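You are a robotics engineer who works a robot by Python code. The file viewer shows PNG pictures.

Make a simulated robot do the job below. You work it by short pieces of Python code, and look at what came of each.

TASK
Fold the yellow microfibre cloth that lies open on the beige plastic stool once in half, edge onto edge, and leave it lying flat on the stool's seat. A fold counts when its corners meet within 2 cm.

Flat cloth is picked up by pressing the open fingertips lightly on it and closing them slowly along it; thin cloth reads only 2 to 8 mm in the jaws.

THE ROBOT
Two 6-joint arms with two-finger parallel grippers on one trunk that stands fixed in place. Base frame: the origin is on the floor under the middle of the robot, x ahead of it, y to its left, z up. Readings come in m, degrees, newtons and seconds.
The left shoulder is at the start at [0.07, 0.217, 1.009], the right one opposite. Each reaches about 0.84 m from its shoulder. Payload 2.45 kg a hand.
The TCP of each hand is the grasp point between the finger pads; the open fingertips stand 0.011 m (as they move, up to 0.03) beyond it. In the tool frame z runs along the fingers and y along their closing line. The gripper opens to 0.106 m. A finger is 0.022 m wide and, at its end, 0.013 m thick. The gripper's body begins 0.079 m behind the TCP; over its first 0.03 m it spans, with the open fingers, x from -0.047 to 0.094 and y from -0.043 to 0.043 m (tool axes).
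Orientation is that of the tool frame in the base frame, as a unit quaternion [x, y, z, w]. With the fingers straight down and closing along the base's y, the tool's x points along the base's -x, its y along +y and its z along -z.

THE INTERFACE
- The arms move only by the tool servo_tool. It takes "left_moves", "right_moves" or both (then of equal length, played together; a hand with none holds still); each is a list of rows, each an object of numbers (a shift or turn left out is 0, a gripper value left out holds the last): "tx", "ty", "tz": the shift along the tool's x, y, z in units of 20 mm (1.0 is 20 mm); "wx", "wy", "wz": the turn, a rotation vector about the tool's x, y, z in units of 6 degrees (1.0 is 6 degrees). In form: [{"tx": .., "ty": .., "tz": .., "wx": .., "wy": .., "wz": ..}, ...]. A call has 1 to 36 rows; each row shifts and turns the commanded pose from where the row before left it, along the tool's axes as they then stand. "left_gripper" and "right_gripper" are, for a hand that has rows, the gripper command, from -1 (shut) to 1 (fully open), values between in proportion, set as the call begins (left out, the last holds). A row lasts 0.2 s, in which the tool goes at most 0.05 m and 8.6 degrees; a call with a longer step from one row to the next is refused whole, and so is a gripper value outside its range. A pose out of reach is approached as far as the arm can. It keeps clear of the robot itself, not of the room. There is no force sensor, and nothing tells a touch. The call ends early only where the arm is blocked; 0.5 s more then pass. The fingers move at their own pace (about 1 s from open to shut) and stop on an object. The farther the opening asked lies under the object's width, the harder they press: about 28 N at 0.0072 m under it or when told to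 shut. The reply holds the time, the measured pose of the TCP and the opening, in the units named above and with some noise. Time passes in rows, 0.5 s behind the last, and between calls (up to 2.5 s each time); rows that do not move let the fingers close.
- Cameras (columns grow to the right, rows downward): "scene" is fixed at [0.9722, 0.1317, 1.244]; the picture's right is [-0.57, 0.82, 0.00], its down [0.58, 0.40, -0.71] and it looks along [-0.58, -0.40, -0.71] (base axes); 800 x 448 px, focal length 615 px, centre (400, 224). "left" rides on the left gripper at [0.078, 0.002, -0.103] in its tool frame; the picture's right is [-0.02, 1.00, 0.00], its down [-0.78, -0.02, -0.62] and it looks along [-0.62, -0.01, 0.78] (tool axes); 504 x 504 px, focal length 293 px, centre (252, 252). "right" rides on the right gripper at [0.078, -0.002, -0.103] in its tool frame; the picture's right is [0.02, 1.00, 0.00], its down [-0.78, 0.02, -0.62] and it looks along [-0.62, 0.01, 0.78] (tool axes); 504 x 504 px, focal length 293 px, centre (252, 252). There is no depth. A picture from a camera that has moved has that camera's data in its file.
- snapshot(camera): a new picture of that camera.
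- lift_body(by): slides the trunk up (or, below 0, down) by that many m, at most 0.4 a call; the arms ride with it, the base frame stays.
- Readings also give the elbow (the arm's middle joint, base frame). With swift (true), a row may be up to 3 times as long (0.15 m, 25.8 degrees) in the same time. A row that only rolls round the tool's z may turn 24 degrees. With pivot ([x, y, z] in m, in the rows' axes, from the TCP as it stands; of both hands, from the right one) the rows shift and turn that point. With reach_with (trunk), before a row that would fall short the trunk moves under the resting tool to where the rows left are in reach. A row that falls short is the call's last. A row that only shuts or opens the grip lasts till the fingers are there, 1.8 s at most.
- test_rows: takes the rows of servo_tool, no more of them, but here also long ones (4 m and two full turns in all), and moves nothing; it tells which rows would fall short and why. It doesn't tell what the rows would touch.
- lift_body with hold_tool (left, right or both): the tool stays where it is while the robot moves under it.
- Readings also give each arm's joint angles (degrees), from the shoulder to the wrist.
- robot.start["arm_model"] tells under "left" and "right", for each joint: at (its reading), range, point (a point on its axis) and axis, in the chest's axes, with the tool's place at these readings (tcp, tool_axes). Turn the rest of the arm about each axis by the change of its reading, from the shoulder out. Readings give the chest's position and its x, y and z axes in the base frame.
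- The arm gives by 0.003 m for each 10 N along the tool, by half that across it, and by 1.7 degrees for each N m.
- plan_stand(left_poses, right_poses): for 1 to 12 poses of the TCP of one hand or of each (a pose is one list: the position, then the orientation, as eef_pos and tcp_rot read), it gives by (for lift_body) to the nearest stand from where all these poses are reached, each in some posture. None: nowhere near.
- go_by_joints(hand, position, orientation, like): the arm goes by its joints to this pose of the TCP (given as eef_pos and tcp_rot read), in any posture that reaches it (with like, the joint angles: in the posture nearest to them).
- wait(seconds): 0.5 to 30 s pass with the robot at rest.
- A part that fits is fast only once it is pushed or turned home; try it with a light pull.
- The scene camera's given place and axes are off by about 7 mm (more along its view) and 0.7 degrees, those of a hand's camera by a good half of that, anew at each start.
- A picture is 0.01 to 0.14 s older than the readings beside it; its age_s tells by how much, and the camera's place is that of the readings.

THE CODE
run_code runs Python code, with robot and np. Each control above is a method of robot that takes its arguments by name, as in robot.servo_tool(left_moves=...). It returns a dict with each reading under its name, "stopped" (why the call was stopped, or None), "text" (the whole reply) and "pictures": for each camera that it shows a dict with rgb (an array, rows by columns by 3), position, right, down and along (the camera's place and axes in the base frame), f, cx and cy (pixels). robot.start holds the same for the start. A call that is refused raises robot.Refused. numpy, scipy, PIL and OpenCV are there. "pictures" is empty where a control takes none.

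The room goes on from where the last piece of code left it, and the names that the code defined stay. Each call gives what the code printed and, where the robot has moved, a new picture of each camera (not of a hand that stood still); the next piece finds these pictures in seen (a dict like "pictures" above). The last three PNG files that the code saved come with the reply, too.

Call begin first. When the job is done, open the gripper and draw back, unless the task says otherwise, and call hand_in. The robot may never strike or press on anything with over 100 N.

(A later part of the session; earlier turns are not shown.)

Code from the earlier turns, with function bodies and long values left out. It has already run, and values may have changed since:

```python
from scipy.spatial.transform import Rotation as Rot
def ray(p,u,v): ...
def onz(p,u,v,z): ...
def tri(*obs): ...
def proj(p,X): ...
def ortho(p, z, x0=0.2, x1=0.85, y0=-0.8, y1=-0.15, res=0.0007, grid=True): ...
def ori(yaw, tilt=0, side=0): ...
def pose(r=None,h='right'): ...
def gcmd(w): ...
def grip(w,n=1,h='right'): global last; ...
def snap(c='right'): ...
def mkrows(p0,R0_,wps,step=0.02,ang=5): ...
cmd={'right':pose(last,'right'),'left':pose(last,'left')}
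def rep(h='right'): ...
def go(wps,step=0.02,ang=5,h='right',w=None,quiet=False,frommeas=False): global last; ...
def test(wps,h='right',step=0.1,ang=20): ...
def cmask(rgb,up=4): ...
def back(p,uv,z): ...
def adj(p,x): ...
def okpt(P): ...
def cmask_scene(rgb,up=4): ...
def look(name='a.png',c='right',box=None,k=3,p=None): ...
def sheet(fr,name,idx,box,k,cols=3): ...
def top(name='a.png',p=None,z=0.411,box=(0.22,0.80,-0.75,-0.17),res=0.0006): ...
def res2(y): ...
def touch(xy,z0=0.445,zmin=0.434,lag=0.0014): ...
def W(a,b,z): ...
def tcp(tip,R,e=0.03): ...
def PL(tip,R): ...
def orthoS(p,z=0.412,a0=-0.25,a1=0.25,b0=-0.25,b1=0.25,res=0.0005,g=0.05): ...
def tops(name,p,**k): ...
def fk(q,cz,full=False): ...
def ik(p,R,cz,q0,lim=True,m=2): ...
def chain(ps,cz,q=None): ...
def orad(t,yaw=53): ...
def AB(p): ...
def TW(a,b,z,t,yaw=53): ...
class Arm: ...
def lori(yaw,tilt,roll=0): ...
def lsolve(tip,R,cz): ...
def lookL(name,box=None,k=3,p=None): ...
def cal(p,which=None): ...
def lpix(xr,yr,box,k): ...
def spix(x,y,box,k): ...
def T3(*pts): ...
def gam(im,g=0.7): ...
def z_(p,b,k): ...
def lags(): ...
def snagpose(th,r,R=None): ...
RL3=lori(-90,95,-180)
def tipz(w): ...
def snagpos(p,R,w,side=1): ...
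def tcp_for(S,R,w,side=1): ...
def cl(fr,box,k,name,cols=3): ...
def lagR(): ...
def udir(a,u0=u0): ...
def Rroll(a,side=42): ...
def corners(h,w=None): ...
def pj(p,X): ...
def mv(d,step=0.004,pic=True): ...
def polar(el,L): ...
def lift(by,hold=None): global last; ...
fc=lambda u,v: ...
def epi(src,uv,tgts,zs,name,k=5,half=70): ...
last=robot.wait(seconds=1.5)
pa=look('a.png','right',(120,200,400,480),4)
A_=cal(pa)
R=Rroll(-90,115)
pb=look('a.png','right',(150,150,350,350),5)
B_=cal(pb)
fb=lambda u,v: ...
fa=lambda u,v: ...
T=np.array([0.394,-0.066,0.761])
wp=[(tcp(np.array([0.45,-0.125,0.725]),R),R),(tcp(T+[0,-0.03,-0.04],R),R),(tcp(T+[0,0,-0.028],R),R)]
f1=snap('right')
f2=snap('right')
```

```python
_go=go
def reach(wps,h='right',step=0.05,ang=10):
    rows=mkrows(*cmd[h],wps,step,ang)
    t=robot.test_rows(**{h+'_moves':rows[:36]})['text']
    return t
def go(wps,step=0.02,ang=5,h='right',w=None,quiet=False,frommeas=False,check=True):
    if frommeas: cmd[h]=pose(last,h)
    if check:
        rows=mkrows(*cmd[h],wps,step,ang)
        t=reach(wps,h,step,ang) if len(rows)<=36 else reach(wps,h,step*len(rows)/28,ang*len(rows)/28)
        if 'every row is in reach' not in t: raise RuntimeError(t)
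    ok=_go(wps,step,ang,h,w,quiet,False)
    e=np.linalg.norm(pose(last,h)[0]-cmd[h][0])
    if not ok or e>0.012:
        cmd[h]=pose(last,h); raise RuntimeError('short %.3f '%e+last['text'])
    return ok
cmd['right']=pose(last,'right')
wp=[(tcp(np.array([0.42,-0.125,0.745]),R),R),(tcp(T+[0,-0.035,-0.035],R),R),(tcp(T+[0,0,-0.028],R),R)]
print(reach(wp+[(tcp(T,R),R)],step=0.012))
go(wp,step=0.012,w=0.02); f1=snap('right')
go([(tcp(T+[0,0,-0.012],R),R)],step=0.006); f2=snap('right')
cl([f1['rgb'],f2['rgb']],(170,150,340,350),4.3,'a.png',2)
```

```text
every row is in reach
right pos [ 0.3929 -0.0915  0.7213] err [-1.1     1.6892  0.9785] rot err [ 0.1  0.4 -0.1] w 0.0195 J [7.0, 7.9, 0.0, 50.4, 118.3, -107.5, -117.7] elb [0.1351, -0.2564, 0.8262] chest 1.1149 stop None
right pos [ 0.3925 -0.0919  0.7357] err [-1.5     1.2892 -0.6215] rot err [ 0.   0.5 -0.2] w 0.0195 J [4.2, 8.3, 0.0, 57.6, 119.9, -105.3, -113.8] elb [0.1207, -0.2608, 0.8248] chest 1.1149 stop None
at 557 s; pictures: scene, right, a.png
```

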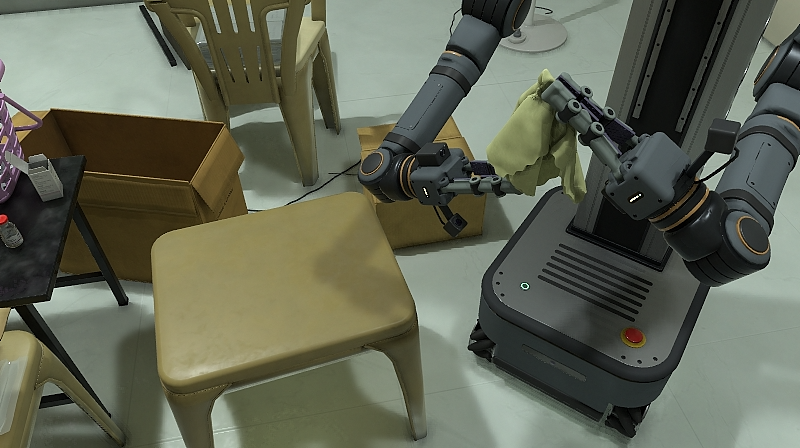

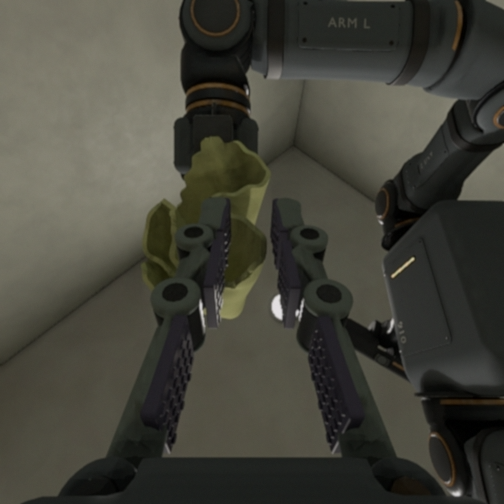

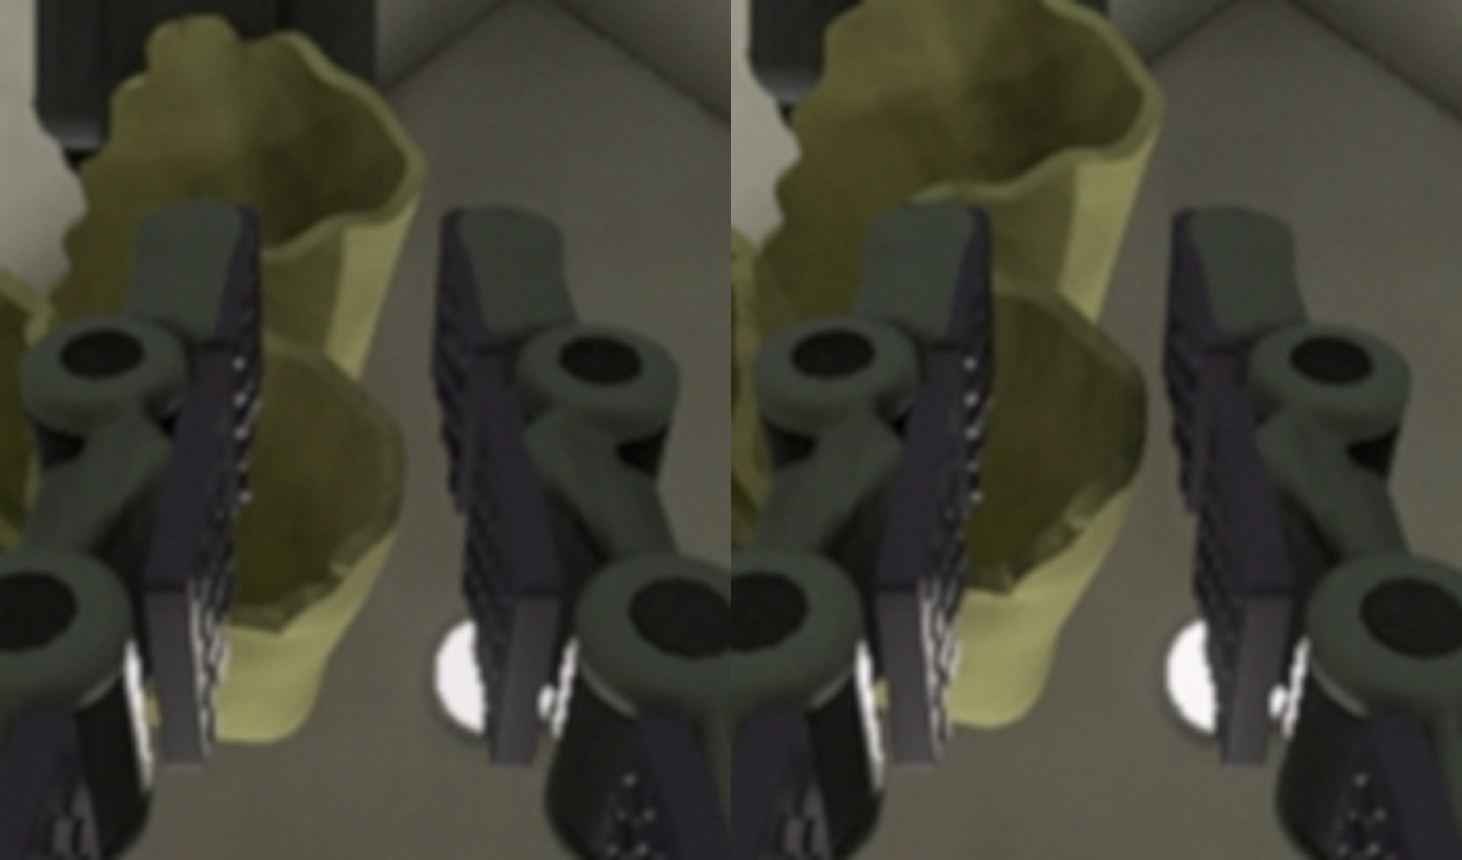

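```python
go([(tcp(T+[-0.001,0,-0.004],R),R)],step=0.004); f1=snap('right')
go([(tcp(T+[-0.001,0.0,0.003],R),R)],step=0.004); f2=snap('right')
grip(0.010,2); f3=snap('right')
cl([f1['rgb'],f2['rgb'],f3['rgb']],(190,170,320,340),3.8,'a.png',3); look('b.png','scene',(430,60,620,240),6)
```

```text
right pos [ 0.3905 -0.0919  0.7446] err [-2.5     1.2892  0.2785] rot err [ 0.   0.3 -0.1] w 0.0195 J [2.9, 8.5, 0.0, 60.6, 120.6, -104.4, -112.3] elb [0.1135, -0.264, 0.8245] chest 1.1149 stop None
right pos [ 0.3932 -0.0925  0.7518] err [0.2    0.6892 0.4785] rot err [ 0.   0.5 -0.2] w 0.0195 J [2.0, 8.8, 0.0, 62.9, 121.2, -103.6, -110.9] elb [0.1108, -0.2602, 0.8242] chest 1.1149 stop None
at 560 s; pictures: scene, right, a.png, b.png
```

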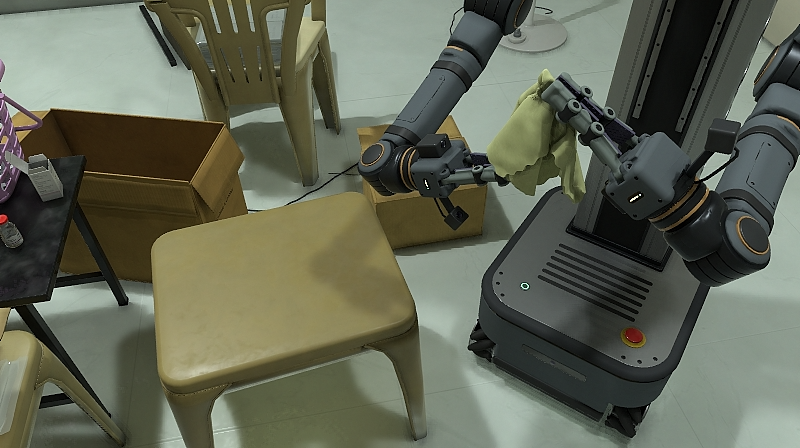

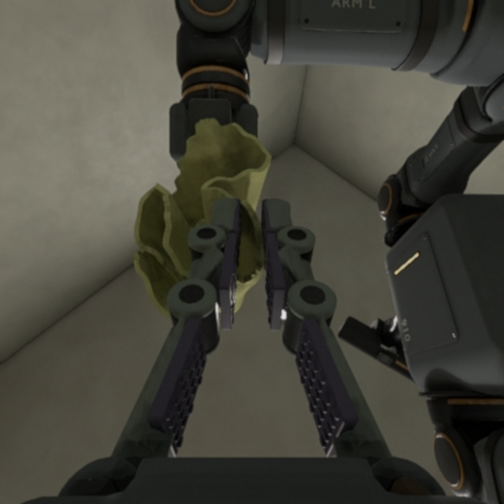

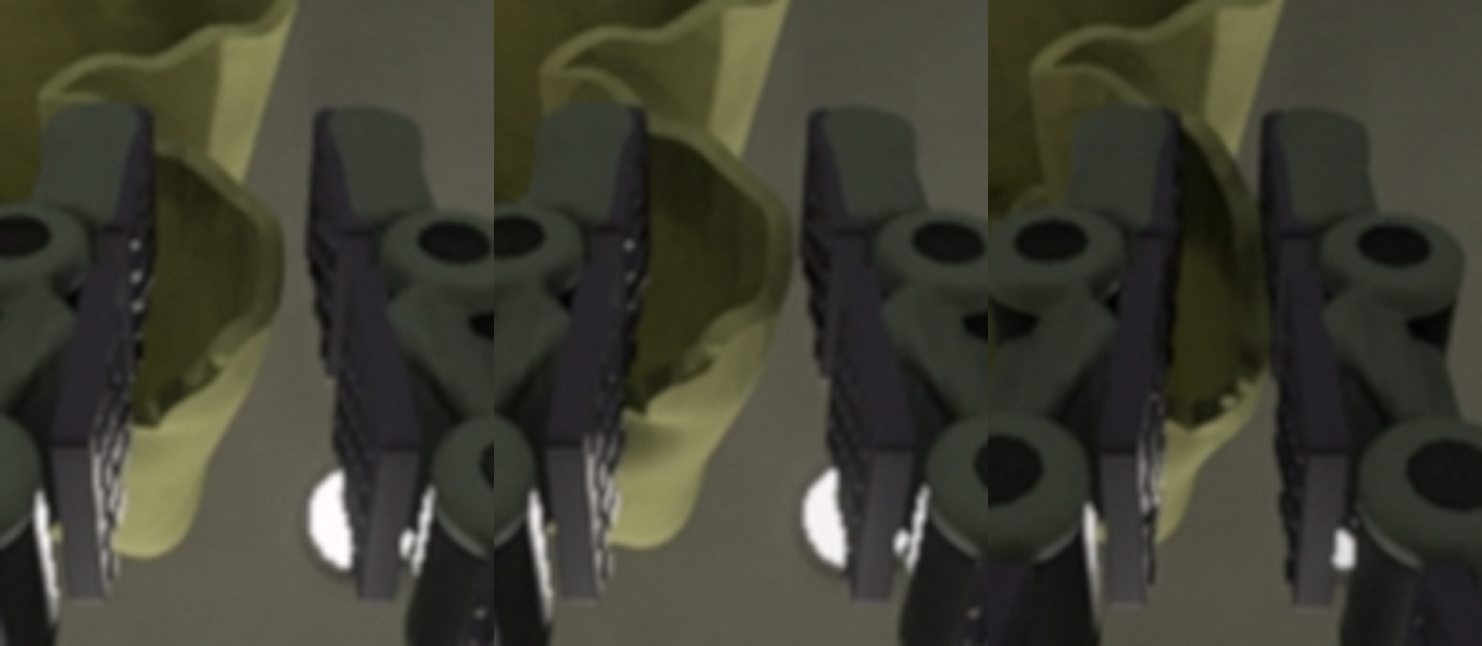

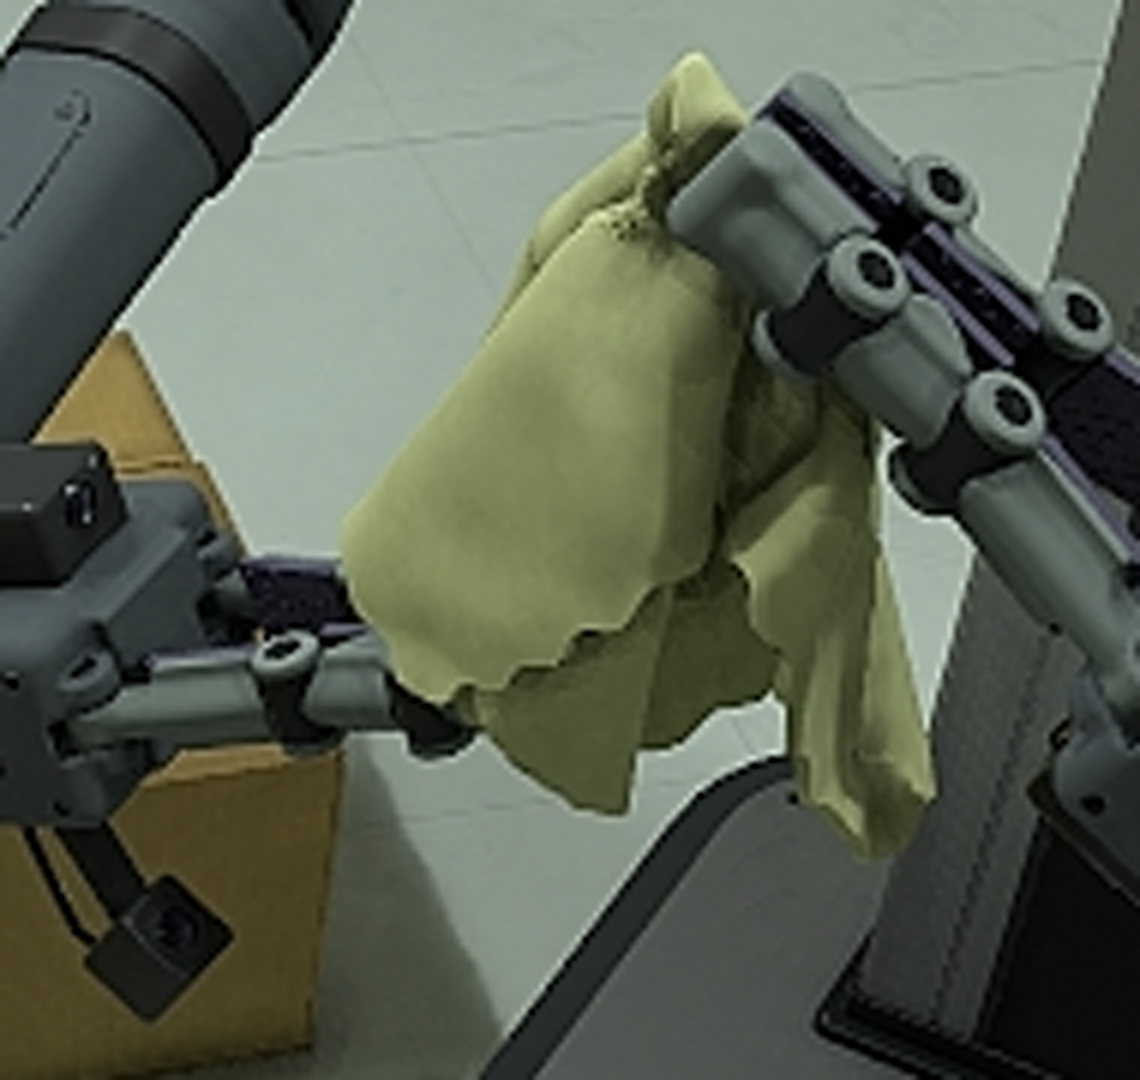

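```python
grip(0.005,2); grip(0.0,3); print(last['right_gripper_width']); f1=snap('right')
p0=cmd['right'][0]
R2=Rroll(-90,95)
go([(tcp(T+[0,-0.045,0.03],R2),R2)],step=0.008,ang=3); f2=snap('right'); print(lagR())
cl([f1['rgb'],f2['rgb']],(170,130,340,350),4,'a.png',2); look('b.png','scene',(400,60,620,240),5)
```

```text
0.0016
right pos [ 0.3932 -0.1406  0.7893] err [-0.8     0.2858  0.9147] rot err [ 0.4  0.1 -0.1] w 0.0039 J [-5.0, 23.8, 0.0, 86.8, 119.1, -91.9, -97.8] elb [0.0778, -0.3393, 0.84] chest 1.1149 stop None
[ 0.8    -0.2858 -0.9147]
at 569 s; pictures: scene, right, a.png, b.png
```

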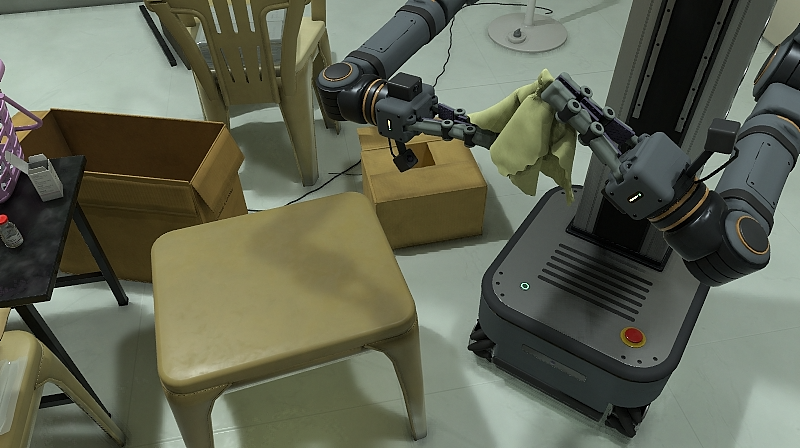

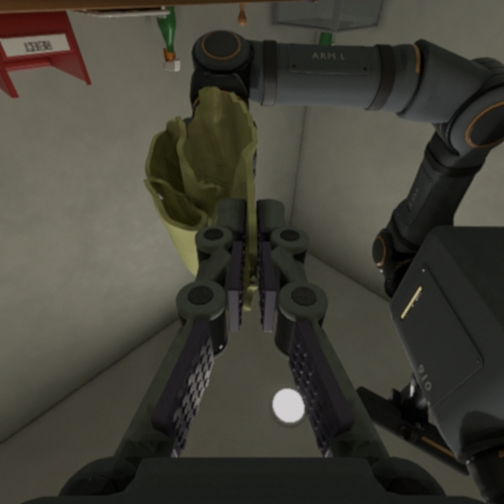

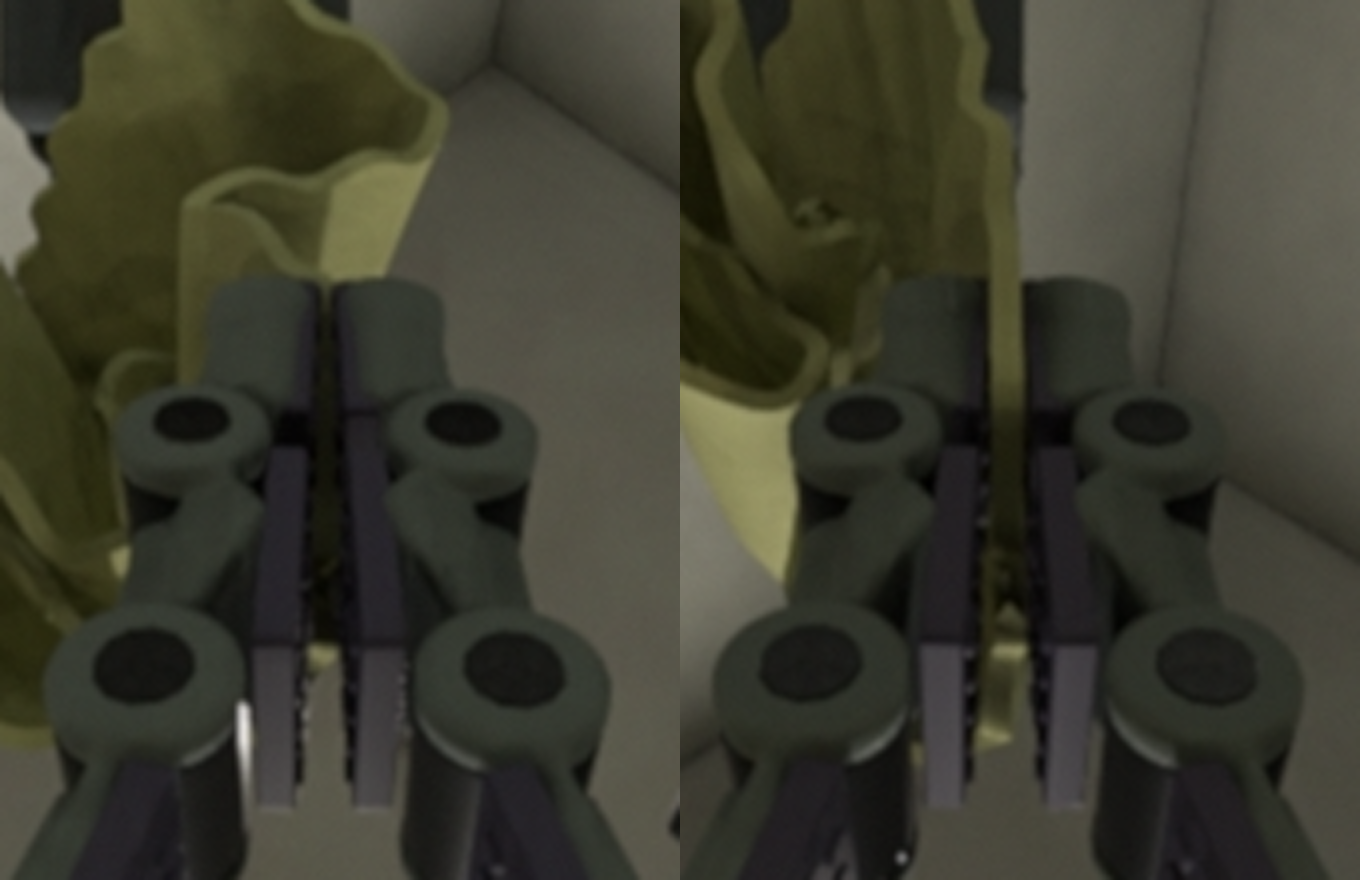

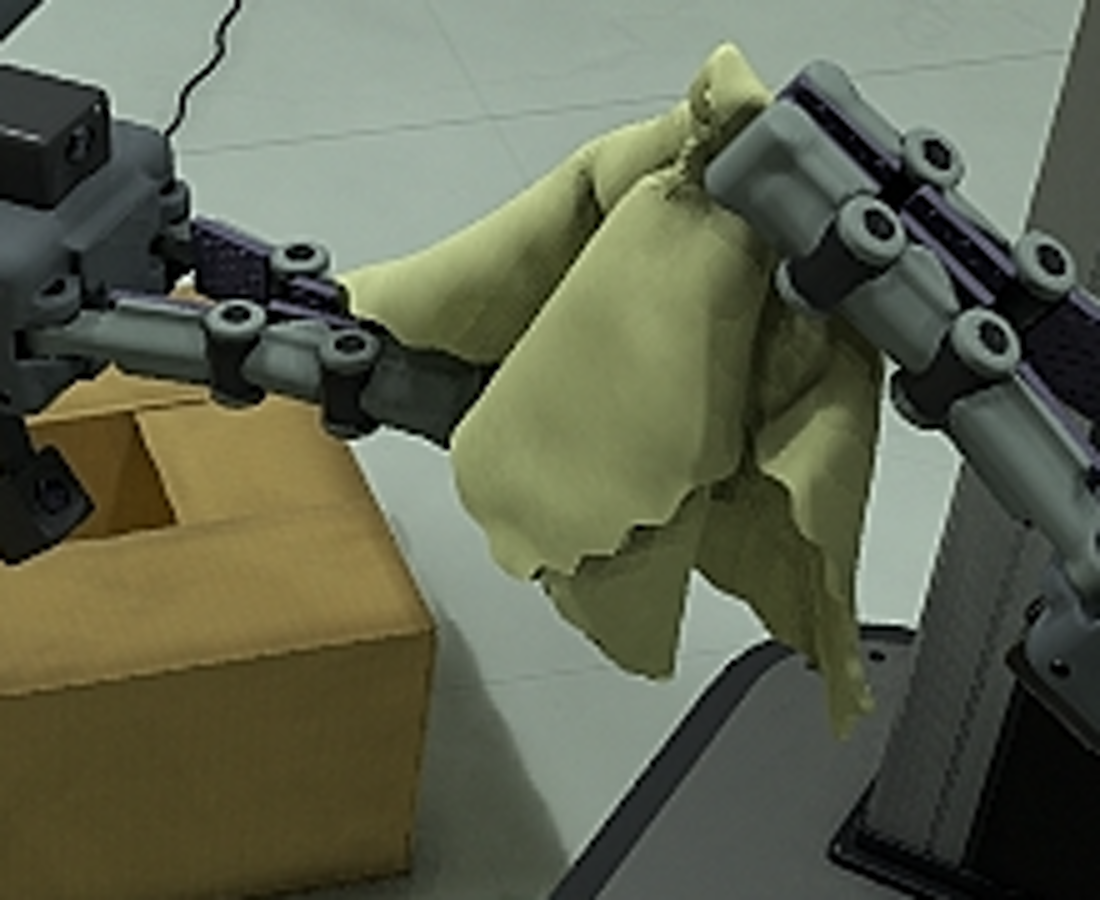

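```python
R3=Rroll(-90,75)
go([(tcp(np.array([0.40,-0.135,0.84]),Rroll(-90,85)),Rroll(-90,85)),(tcp(np.array([0.41,-0.145,0.88]),R3),R3)],step=0.01,ang=3)
look('a.png','scene',(380,20,620,240),4)
print(last['right_gripper_width'])
# lower the left hold first so that the cloth does not swing
Rn=lori(-90,95,-180)
go([(np.array([0.4267,-0.045,0.805]),Rn)],step=0.01,ang=3,h='left')
look('b.png','scene',(380,20,620,280),4)
```

```text
right pos [ 0.4093 -0.1729  0.8884] err [-0.7     1.0778  0.6354] rot err [ 0.2  0.1 -0. ] w 0.0036 J [-3.0, 47.5, 0.0, 108.3, 121.1, -79.3, -77.4] elb [0.0882, -0.4352, 0.9139] chest 1.1149 stop None
0.0036
left pos [ 0.4266 -0.0449  0.8087] err [-0.1  0.1  3.7] rot err [-0.2  0.4  0.2] w 0.0045 J [0.3, -7.6, 0.0, 89.4, 87.6, -89.8, 89.9] elb [0.1011, 0.1749, 0.8195] chest 1.1149 stop None
at 578 s; pictures: scene, right, left, a.png, b.png
```

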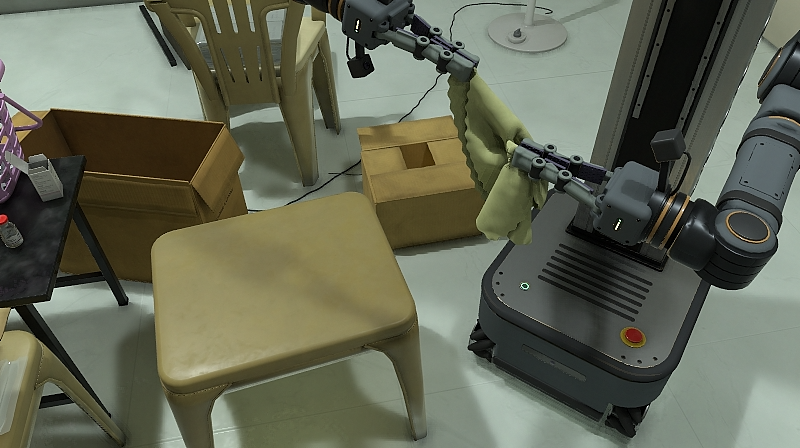

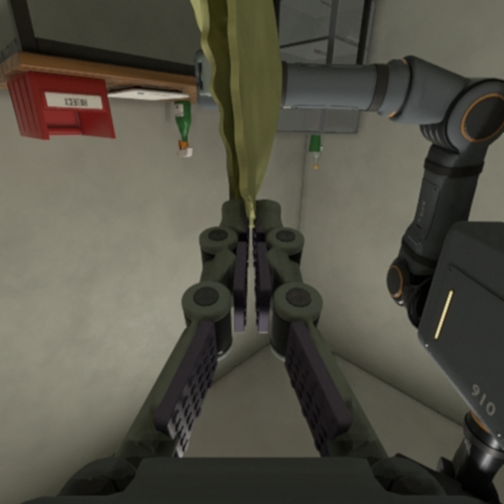

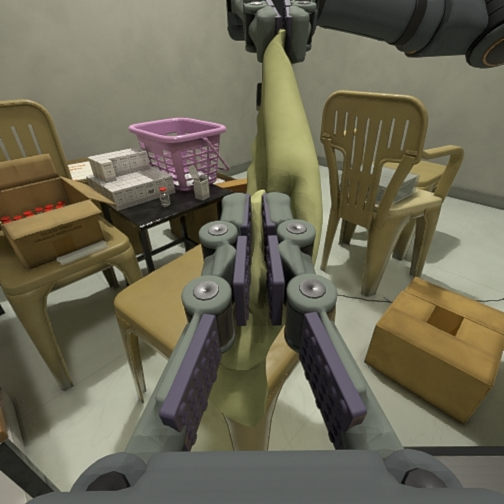

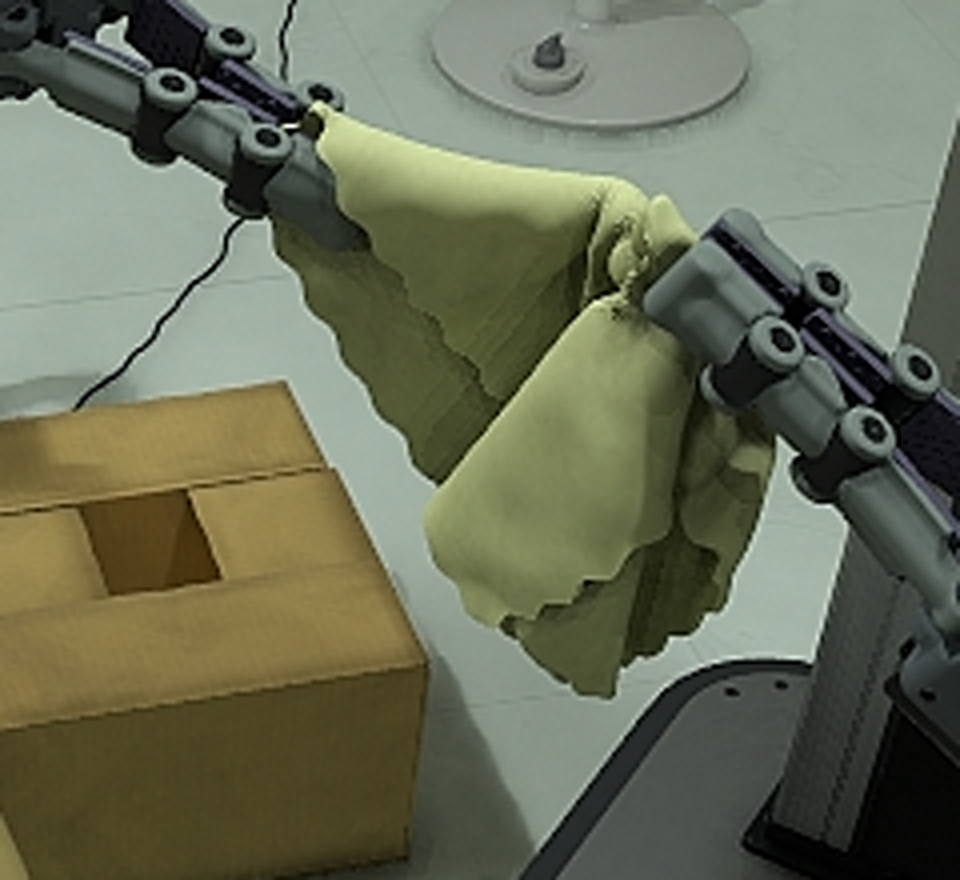

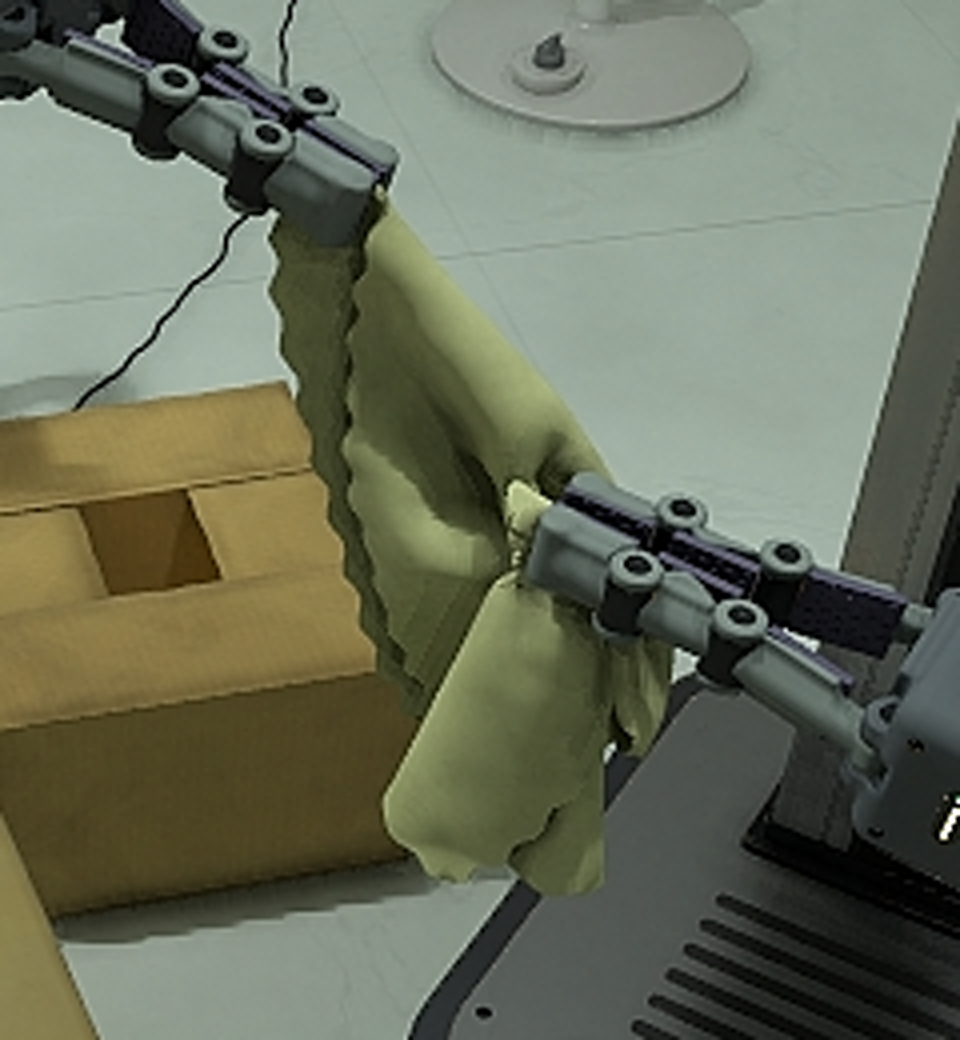

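```python
go([(tcp(np.array([0.415,-0.125,0.91]),R3),R3)],step=0.01,ang=3)
for w in [0.012,0.025,0.045]: grip(w,2,'left')
go([(np.array([0.4267,0.06,0.80]),RL3)],step=0.015,h='left',w=0.07)
last=robot.wait(seconds=1.5); print(last['right_gripper_width'])
ps=look('b.png','scene',(400,20,620,300),4); pl_=look('a.png','left',(100,0,400,504),2.4)
```

```text
right pos [ 0.4136 -0.1541  0.9171] err [-1.4    -0.1222 -0.6646] rot err [ 0.2  0.  -0.2] w 0.0019 J [0.6, 45.5, 0.0, 111.8, 118.8, -79.1, -70.4] elb [0.1025, -0.4278, 0.9079] chest 1.1149 stop None
left pos [0.4259 0.061  0.8037] err [-0.8  1.   3.7] rot err [0.4 0.2 0.1] w 0.0693 J [0.5, 10.5, 0.0, 88.3, 105.2, -90.3, 88.9] elb [0.102, 0.2709, 0.8225] chest 1.1149 stop None
0.0006
at 592 s; pictures: scene, right, left, b.png, a.png
```

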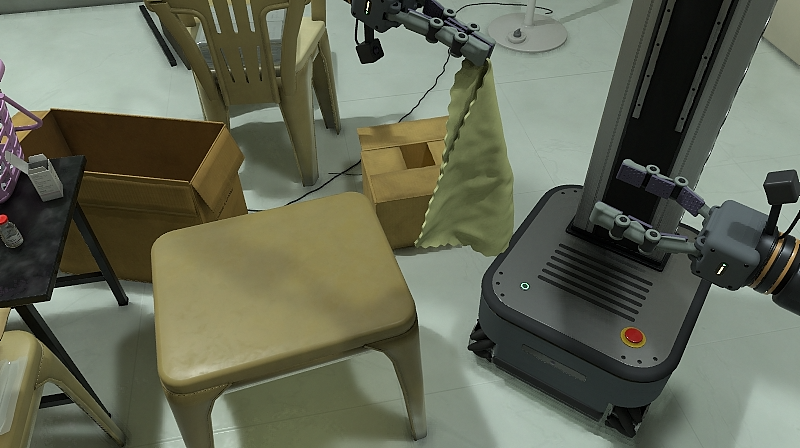

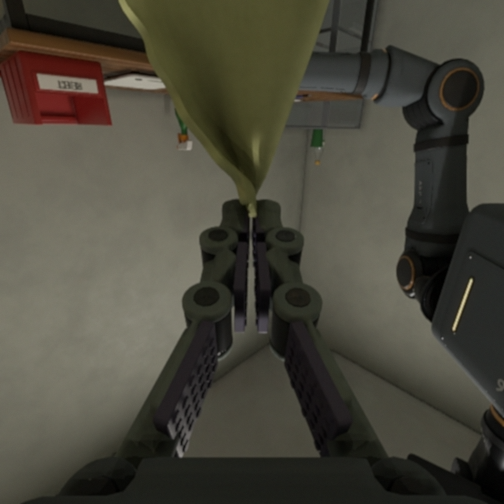

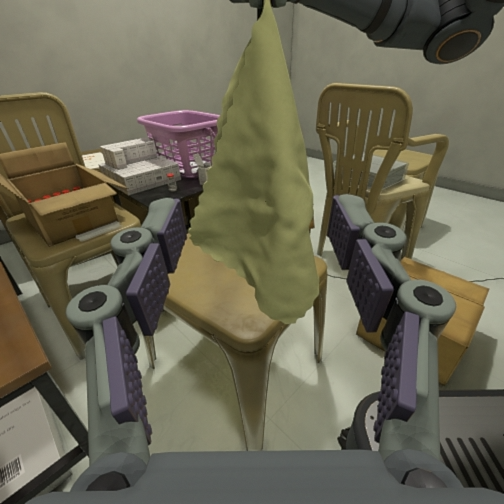

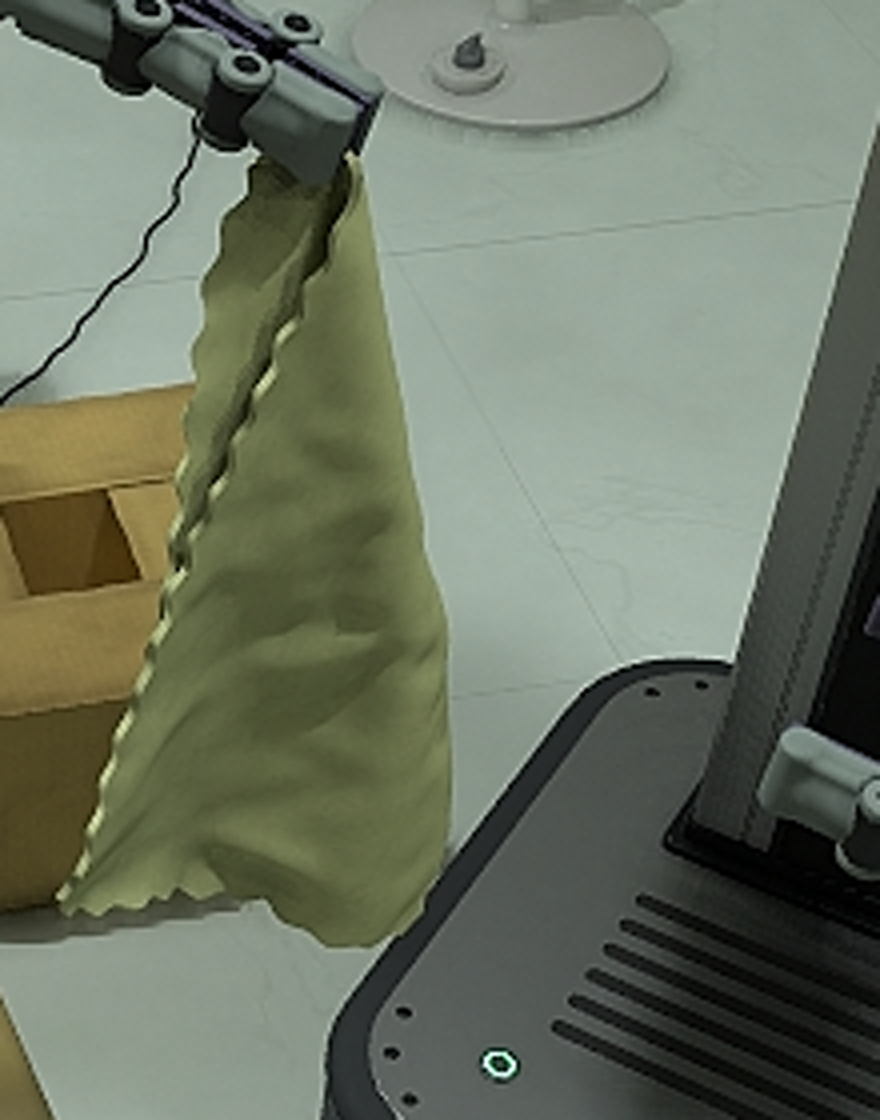

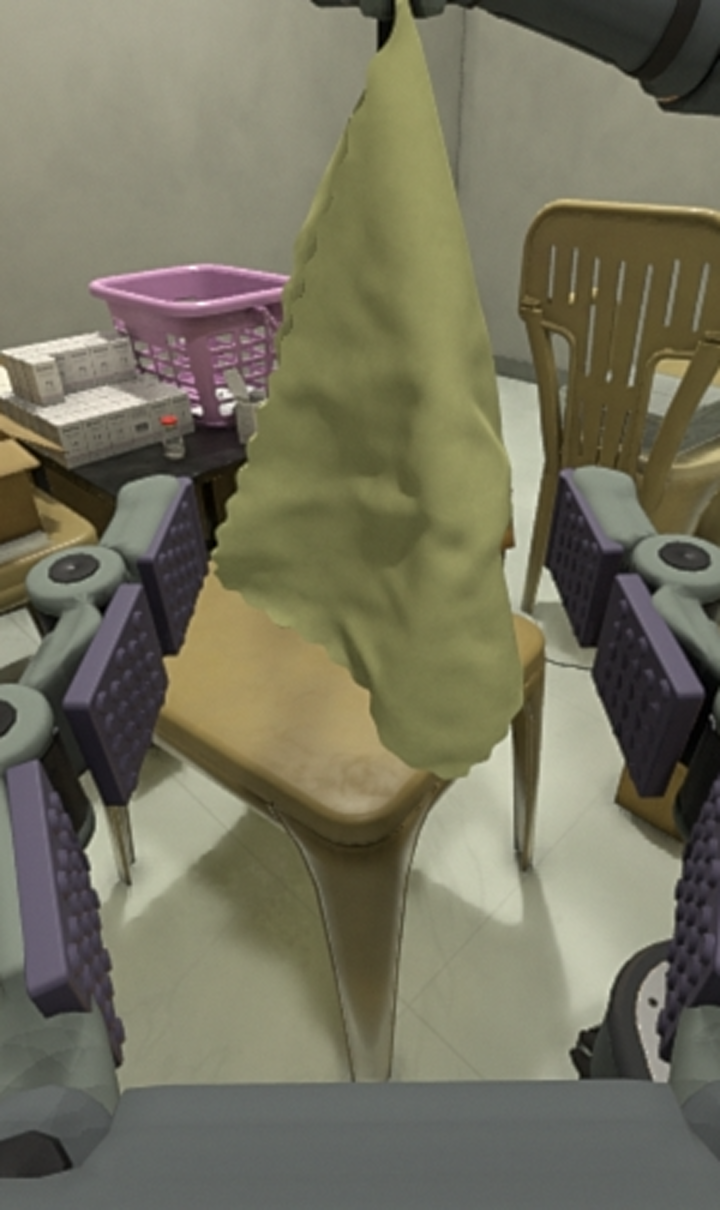

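```python
Rz=lambda a: Rot.from_euler('z',a,degrees=True)
tipS=np.array([0.47,-0.46,0.85])
R4=Rz(-25)*Rroll(-90,60)
wp=[(tcp(np.array([0.45,-0.28,0.87]),Rz(-10)*Rroll(-90,70)),Rz(-10)*Rroll(-90,70)),(tcp(tipS,R4),R4)]
print(reach(wp,step=0.02,ang=5))
for Rt in [Rz(-45)*Rroll(-90,45),Rz(-70)*Rroll(-90,30),Rz(-70)*Rroll(-90,0)]:
    print(reach(wp+[(tcp(np.array([0.48,-0.56,0.78]),Rt),Rt)],step=0.03,ang=8))
```

```text
every row is in reach
every row is in reach
right hand would fall short: row 14, 15, 16, 17, 18, 19 (row 14: the arm can't take that pose from this posture; short by 0.012 m and 7.0 degrees; the last pose is in reach with the trunk moved by 0.1 m; with reach_with the robot looks for a place from which the rows are in reach)
right hand would fall short: row 15 (row 15: the arm can't take that pose from this posture; short by 0.008 m and 6.0 degrees; another posture of the arm reaches the last pose; with reach_with the robot looks for a place from which the rows are in reach)
at 595 s; pictures: scene
```

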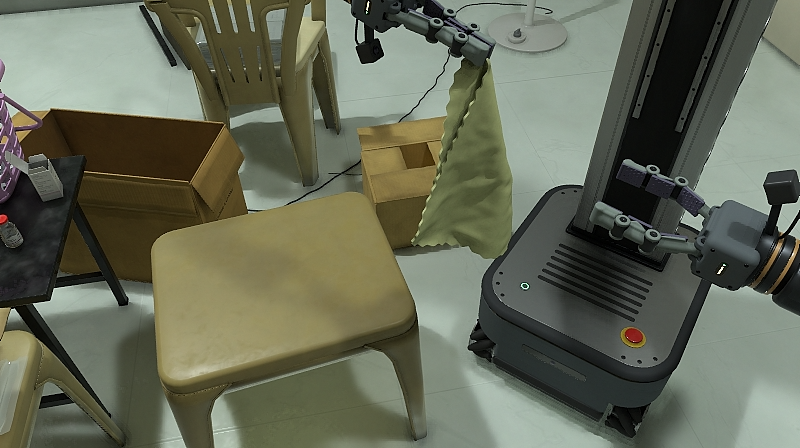

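```python
R4=Rz(-45)*Rroll(-90,60)
tipS=np.array([0.48,-0.46,0.79])
wp=[(tcp(np.array([0.45,-0.28,0.85]),Rz(-15)*Rroll(-90,70)),Rz(-15)*Rroll(-90,70)),(tcp(tipS,R4),R4)]
go(wp,step=0.018,ang=4)
ps=look('a.png','scene',(150,30,450,370),3.5); pr=look('b.png','right',(130,0,380,260),4)
```

```text
Traceback (most recent call last):
  File "code105", line 4, in <module>
    go(wp,step=0.018,ang=4)
    ~~^^^^^^^^^^^^^^^^^^^^^
  File "code99", line 11, in go
    if 'every row is in reach' not in t: raise RuntimeError(t)
                                         ^^^^^^^^^^^^^^^^^^^^^
RuntimeError: right hand would fall short: row 13, 14, 16 (row 13: joint 4 at its end (1 is at the shoulder); short by 0.007 m and 1.0 degrees; the last pose is in reach with the trunk moved by 0.05 m; with reach_with the robot looks for a place from which the rows are in reach)
at 598 s; pictures: scene
```

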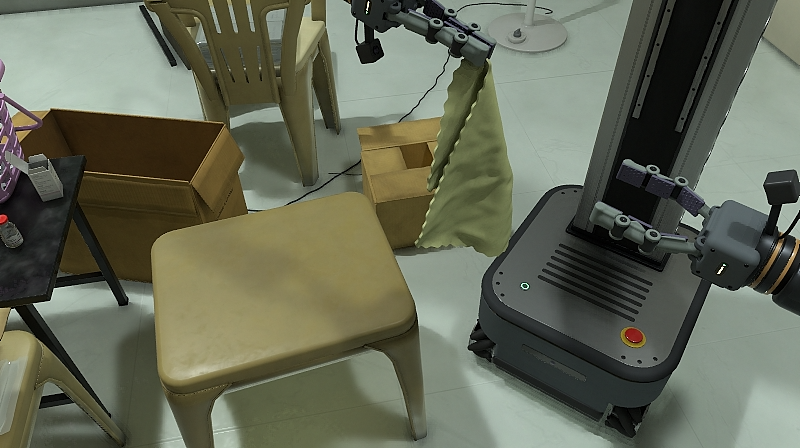

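```python
tipS=np.array([0.47,-0.46,0.85])
R4=Rz(-25)*Rroll(-90,60)
wp=[(tcp(np.array([0.45,-0.28,0.87]),Rz(-10)*Rroll(-90,70)),Rz(-10)*Rroll(-90,70)),(tcp(tipS,R4),R4)]
go(wp,step=0.02,ang=5)
ps=look('a.png','scene',(120,0,420,340),3.5); pr=look('b.png','right',(130,0,380,260),4)
```

```text
right pos [ 0.458  -0.4848  0.8634] err [-1.0201 -1.2534 -1.6   ] rot err [ 0.2  0.3 -0.1] w 0.0034 J [-2.6, 73.8, 0.0, 66.2, 136.8, -84.0, -96.5] elb [0.0974, -0.5033, 1.0299] chest 1.1149 stop None
at 607 s; pictures: scene, right, a.png, b.png
```

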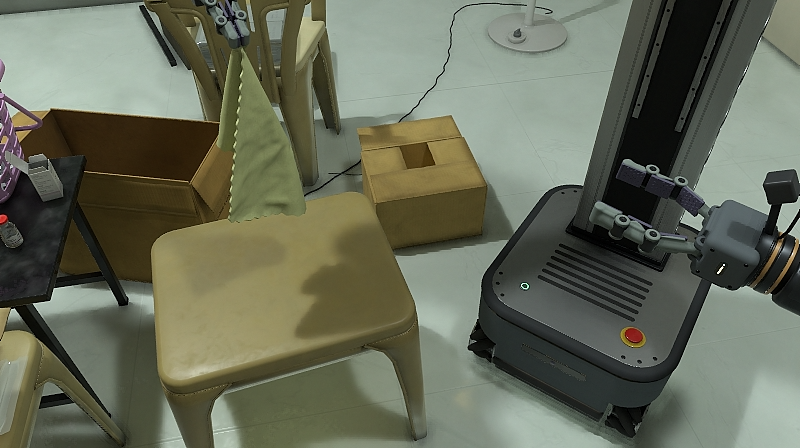

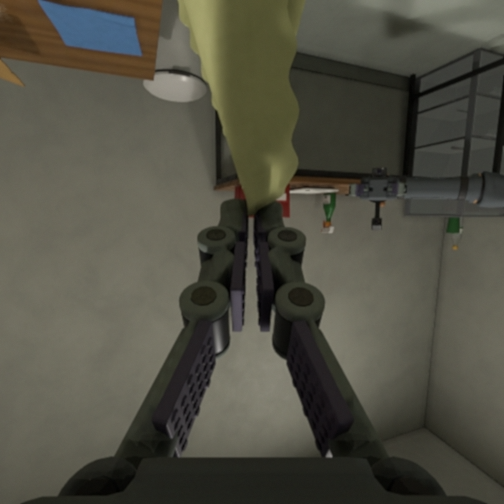

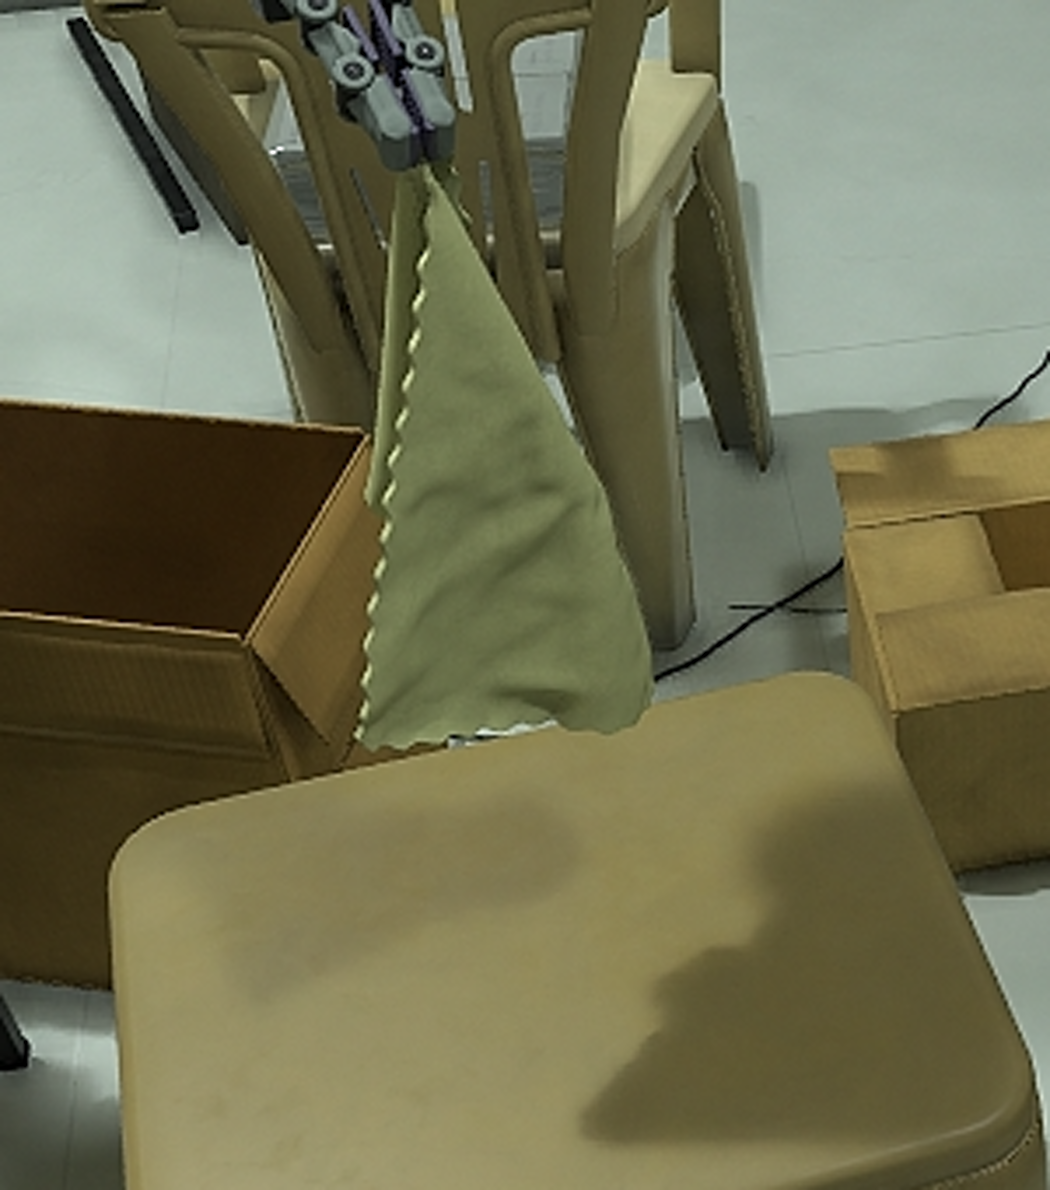

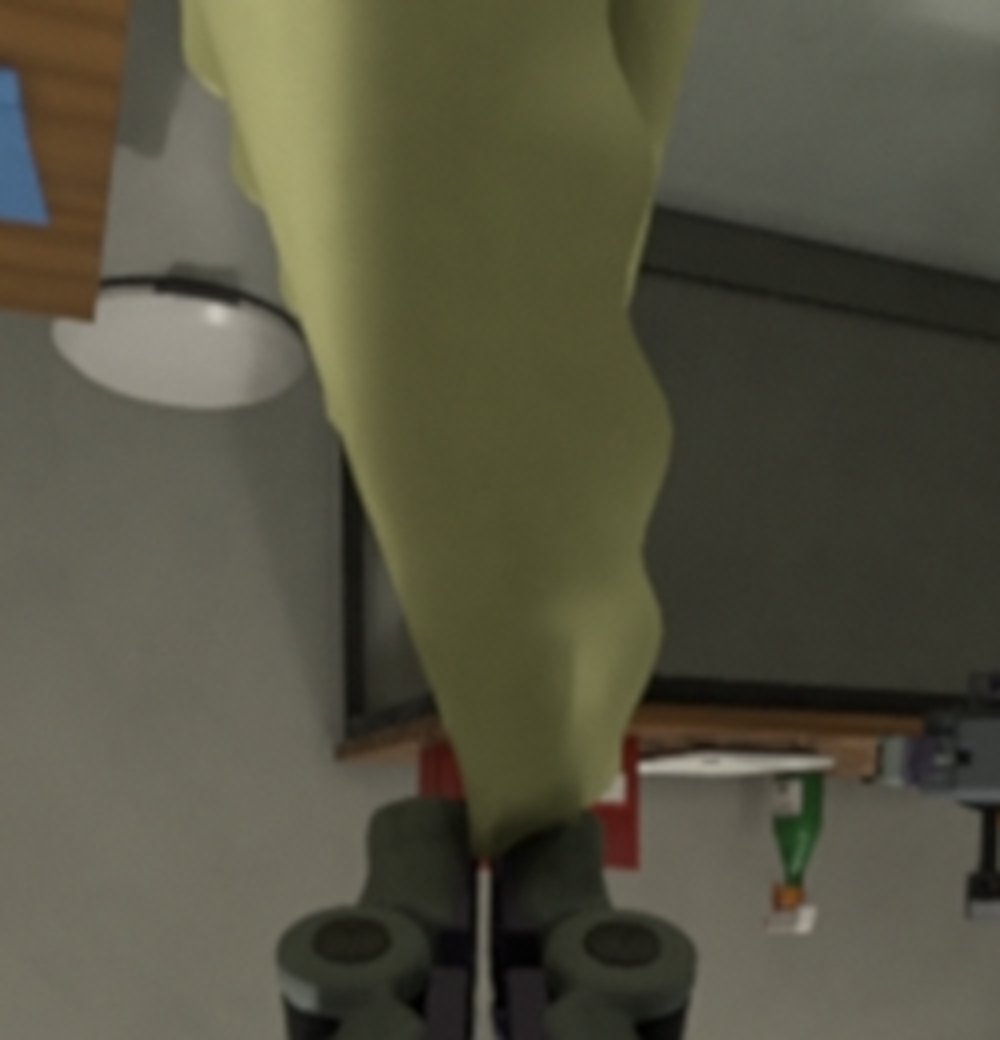

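```python
print(last['right_gripper_width'])
pl_=look('c.png','left',(170,40,340,260),5)
tipS=np.array([0.48,-0.47,0.80])
for yaw,sd in [(-25,30),(-25,15),(-40,15),(-25,0),(-45,0)]:
    Rt=Rz(yaw)*Rroll(-90,sd); print(yaw,sd,reach([(tcp(tipS,Rt),Rt)],step=0.012,ang=4))
```

```text
0.0034
-25 30 every row is in reach
-25 15 every row is in reach
-40 15 right hand would fall short: row 4 (row 4: the arm can't take that pose from this posture; short by 0.002 m and 3.0 degrees; another posture of the arm reaches the last pose; with reach_with the robot looks for a place from which the rows are in reach)
-25 0 every row is in reach
-45 0 right hand would fall short: row 6 (row 6: the arm can't take that pose from this posture; short by 0.001 m and 4.0 degrees; another posture of the arm reaches the last pose; with reach_with the robot looks for a place from which the rows are in reach)
at 611 s; pictures: scene, c.png
```

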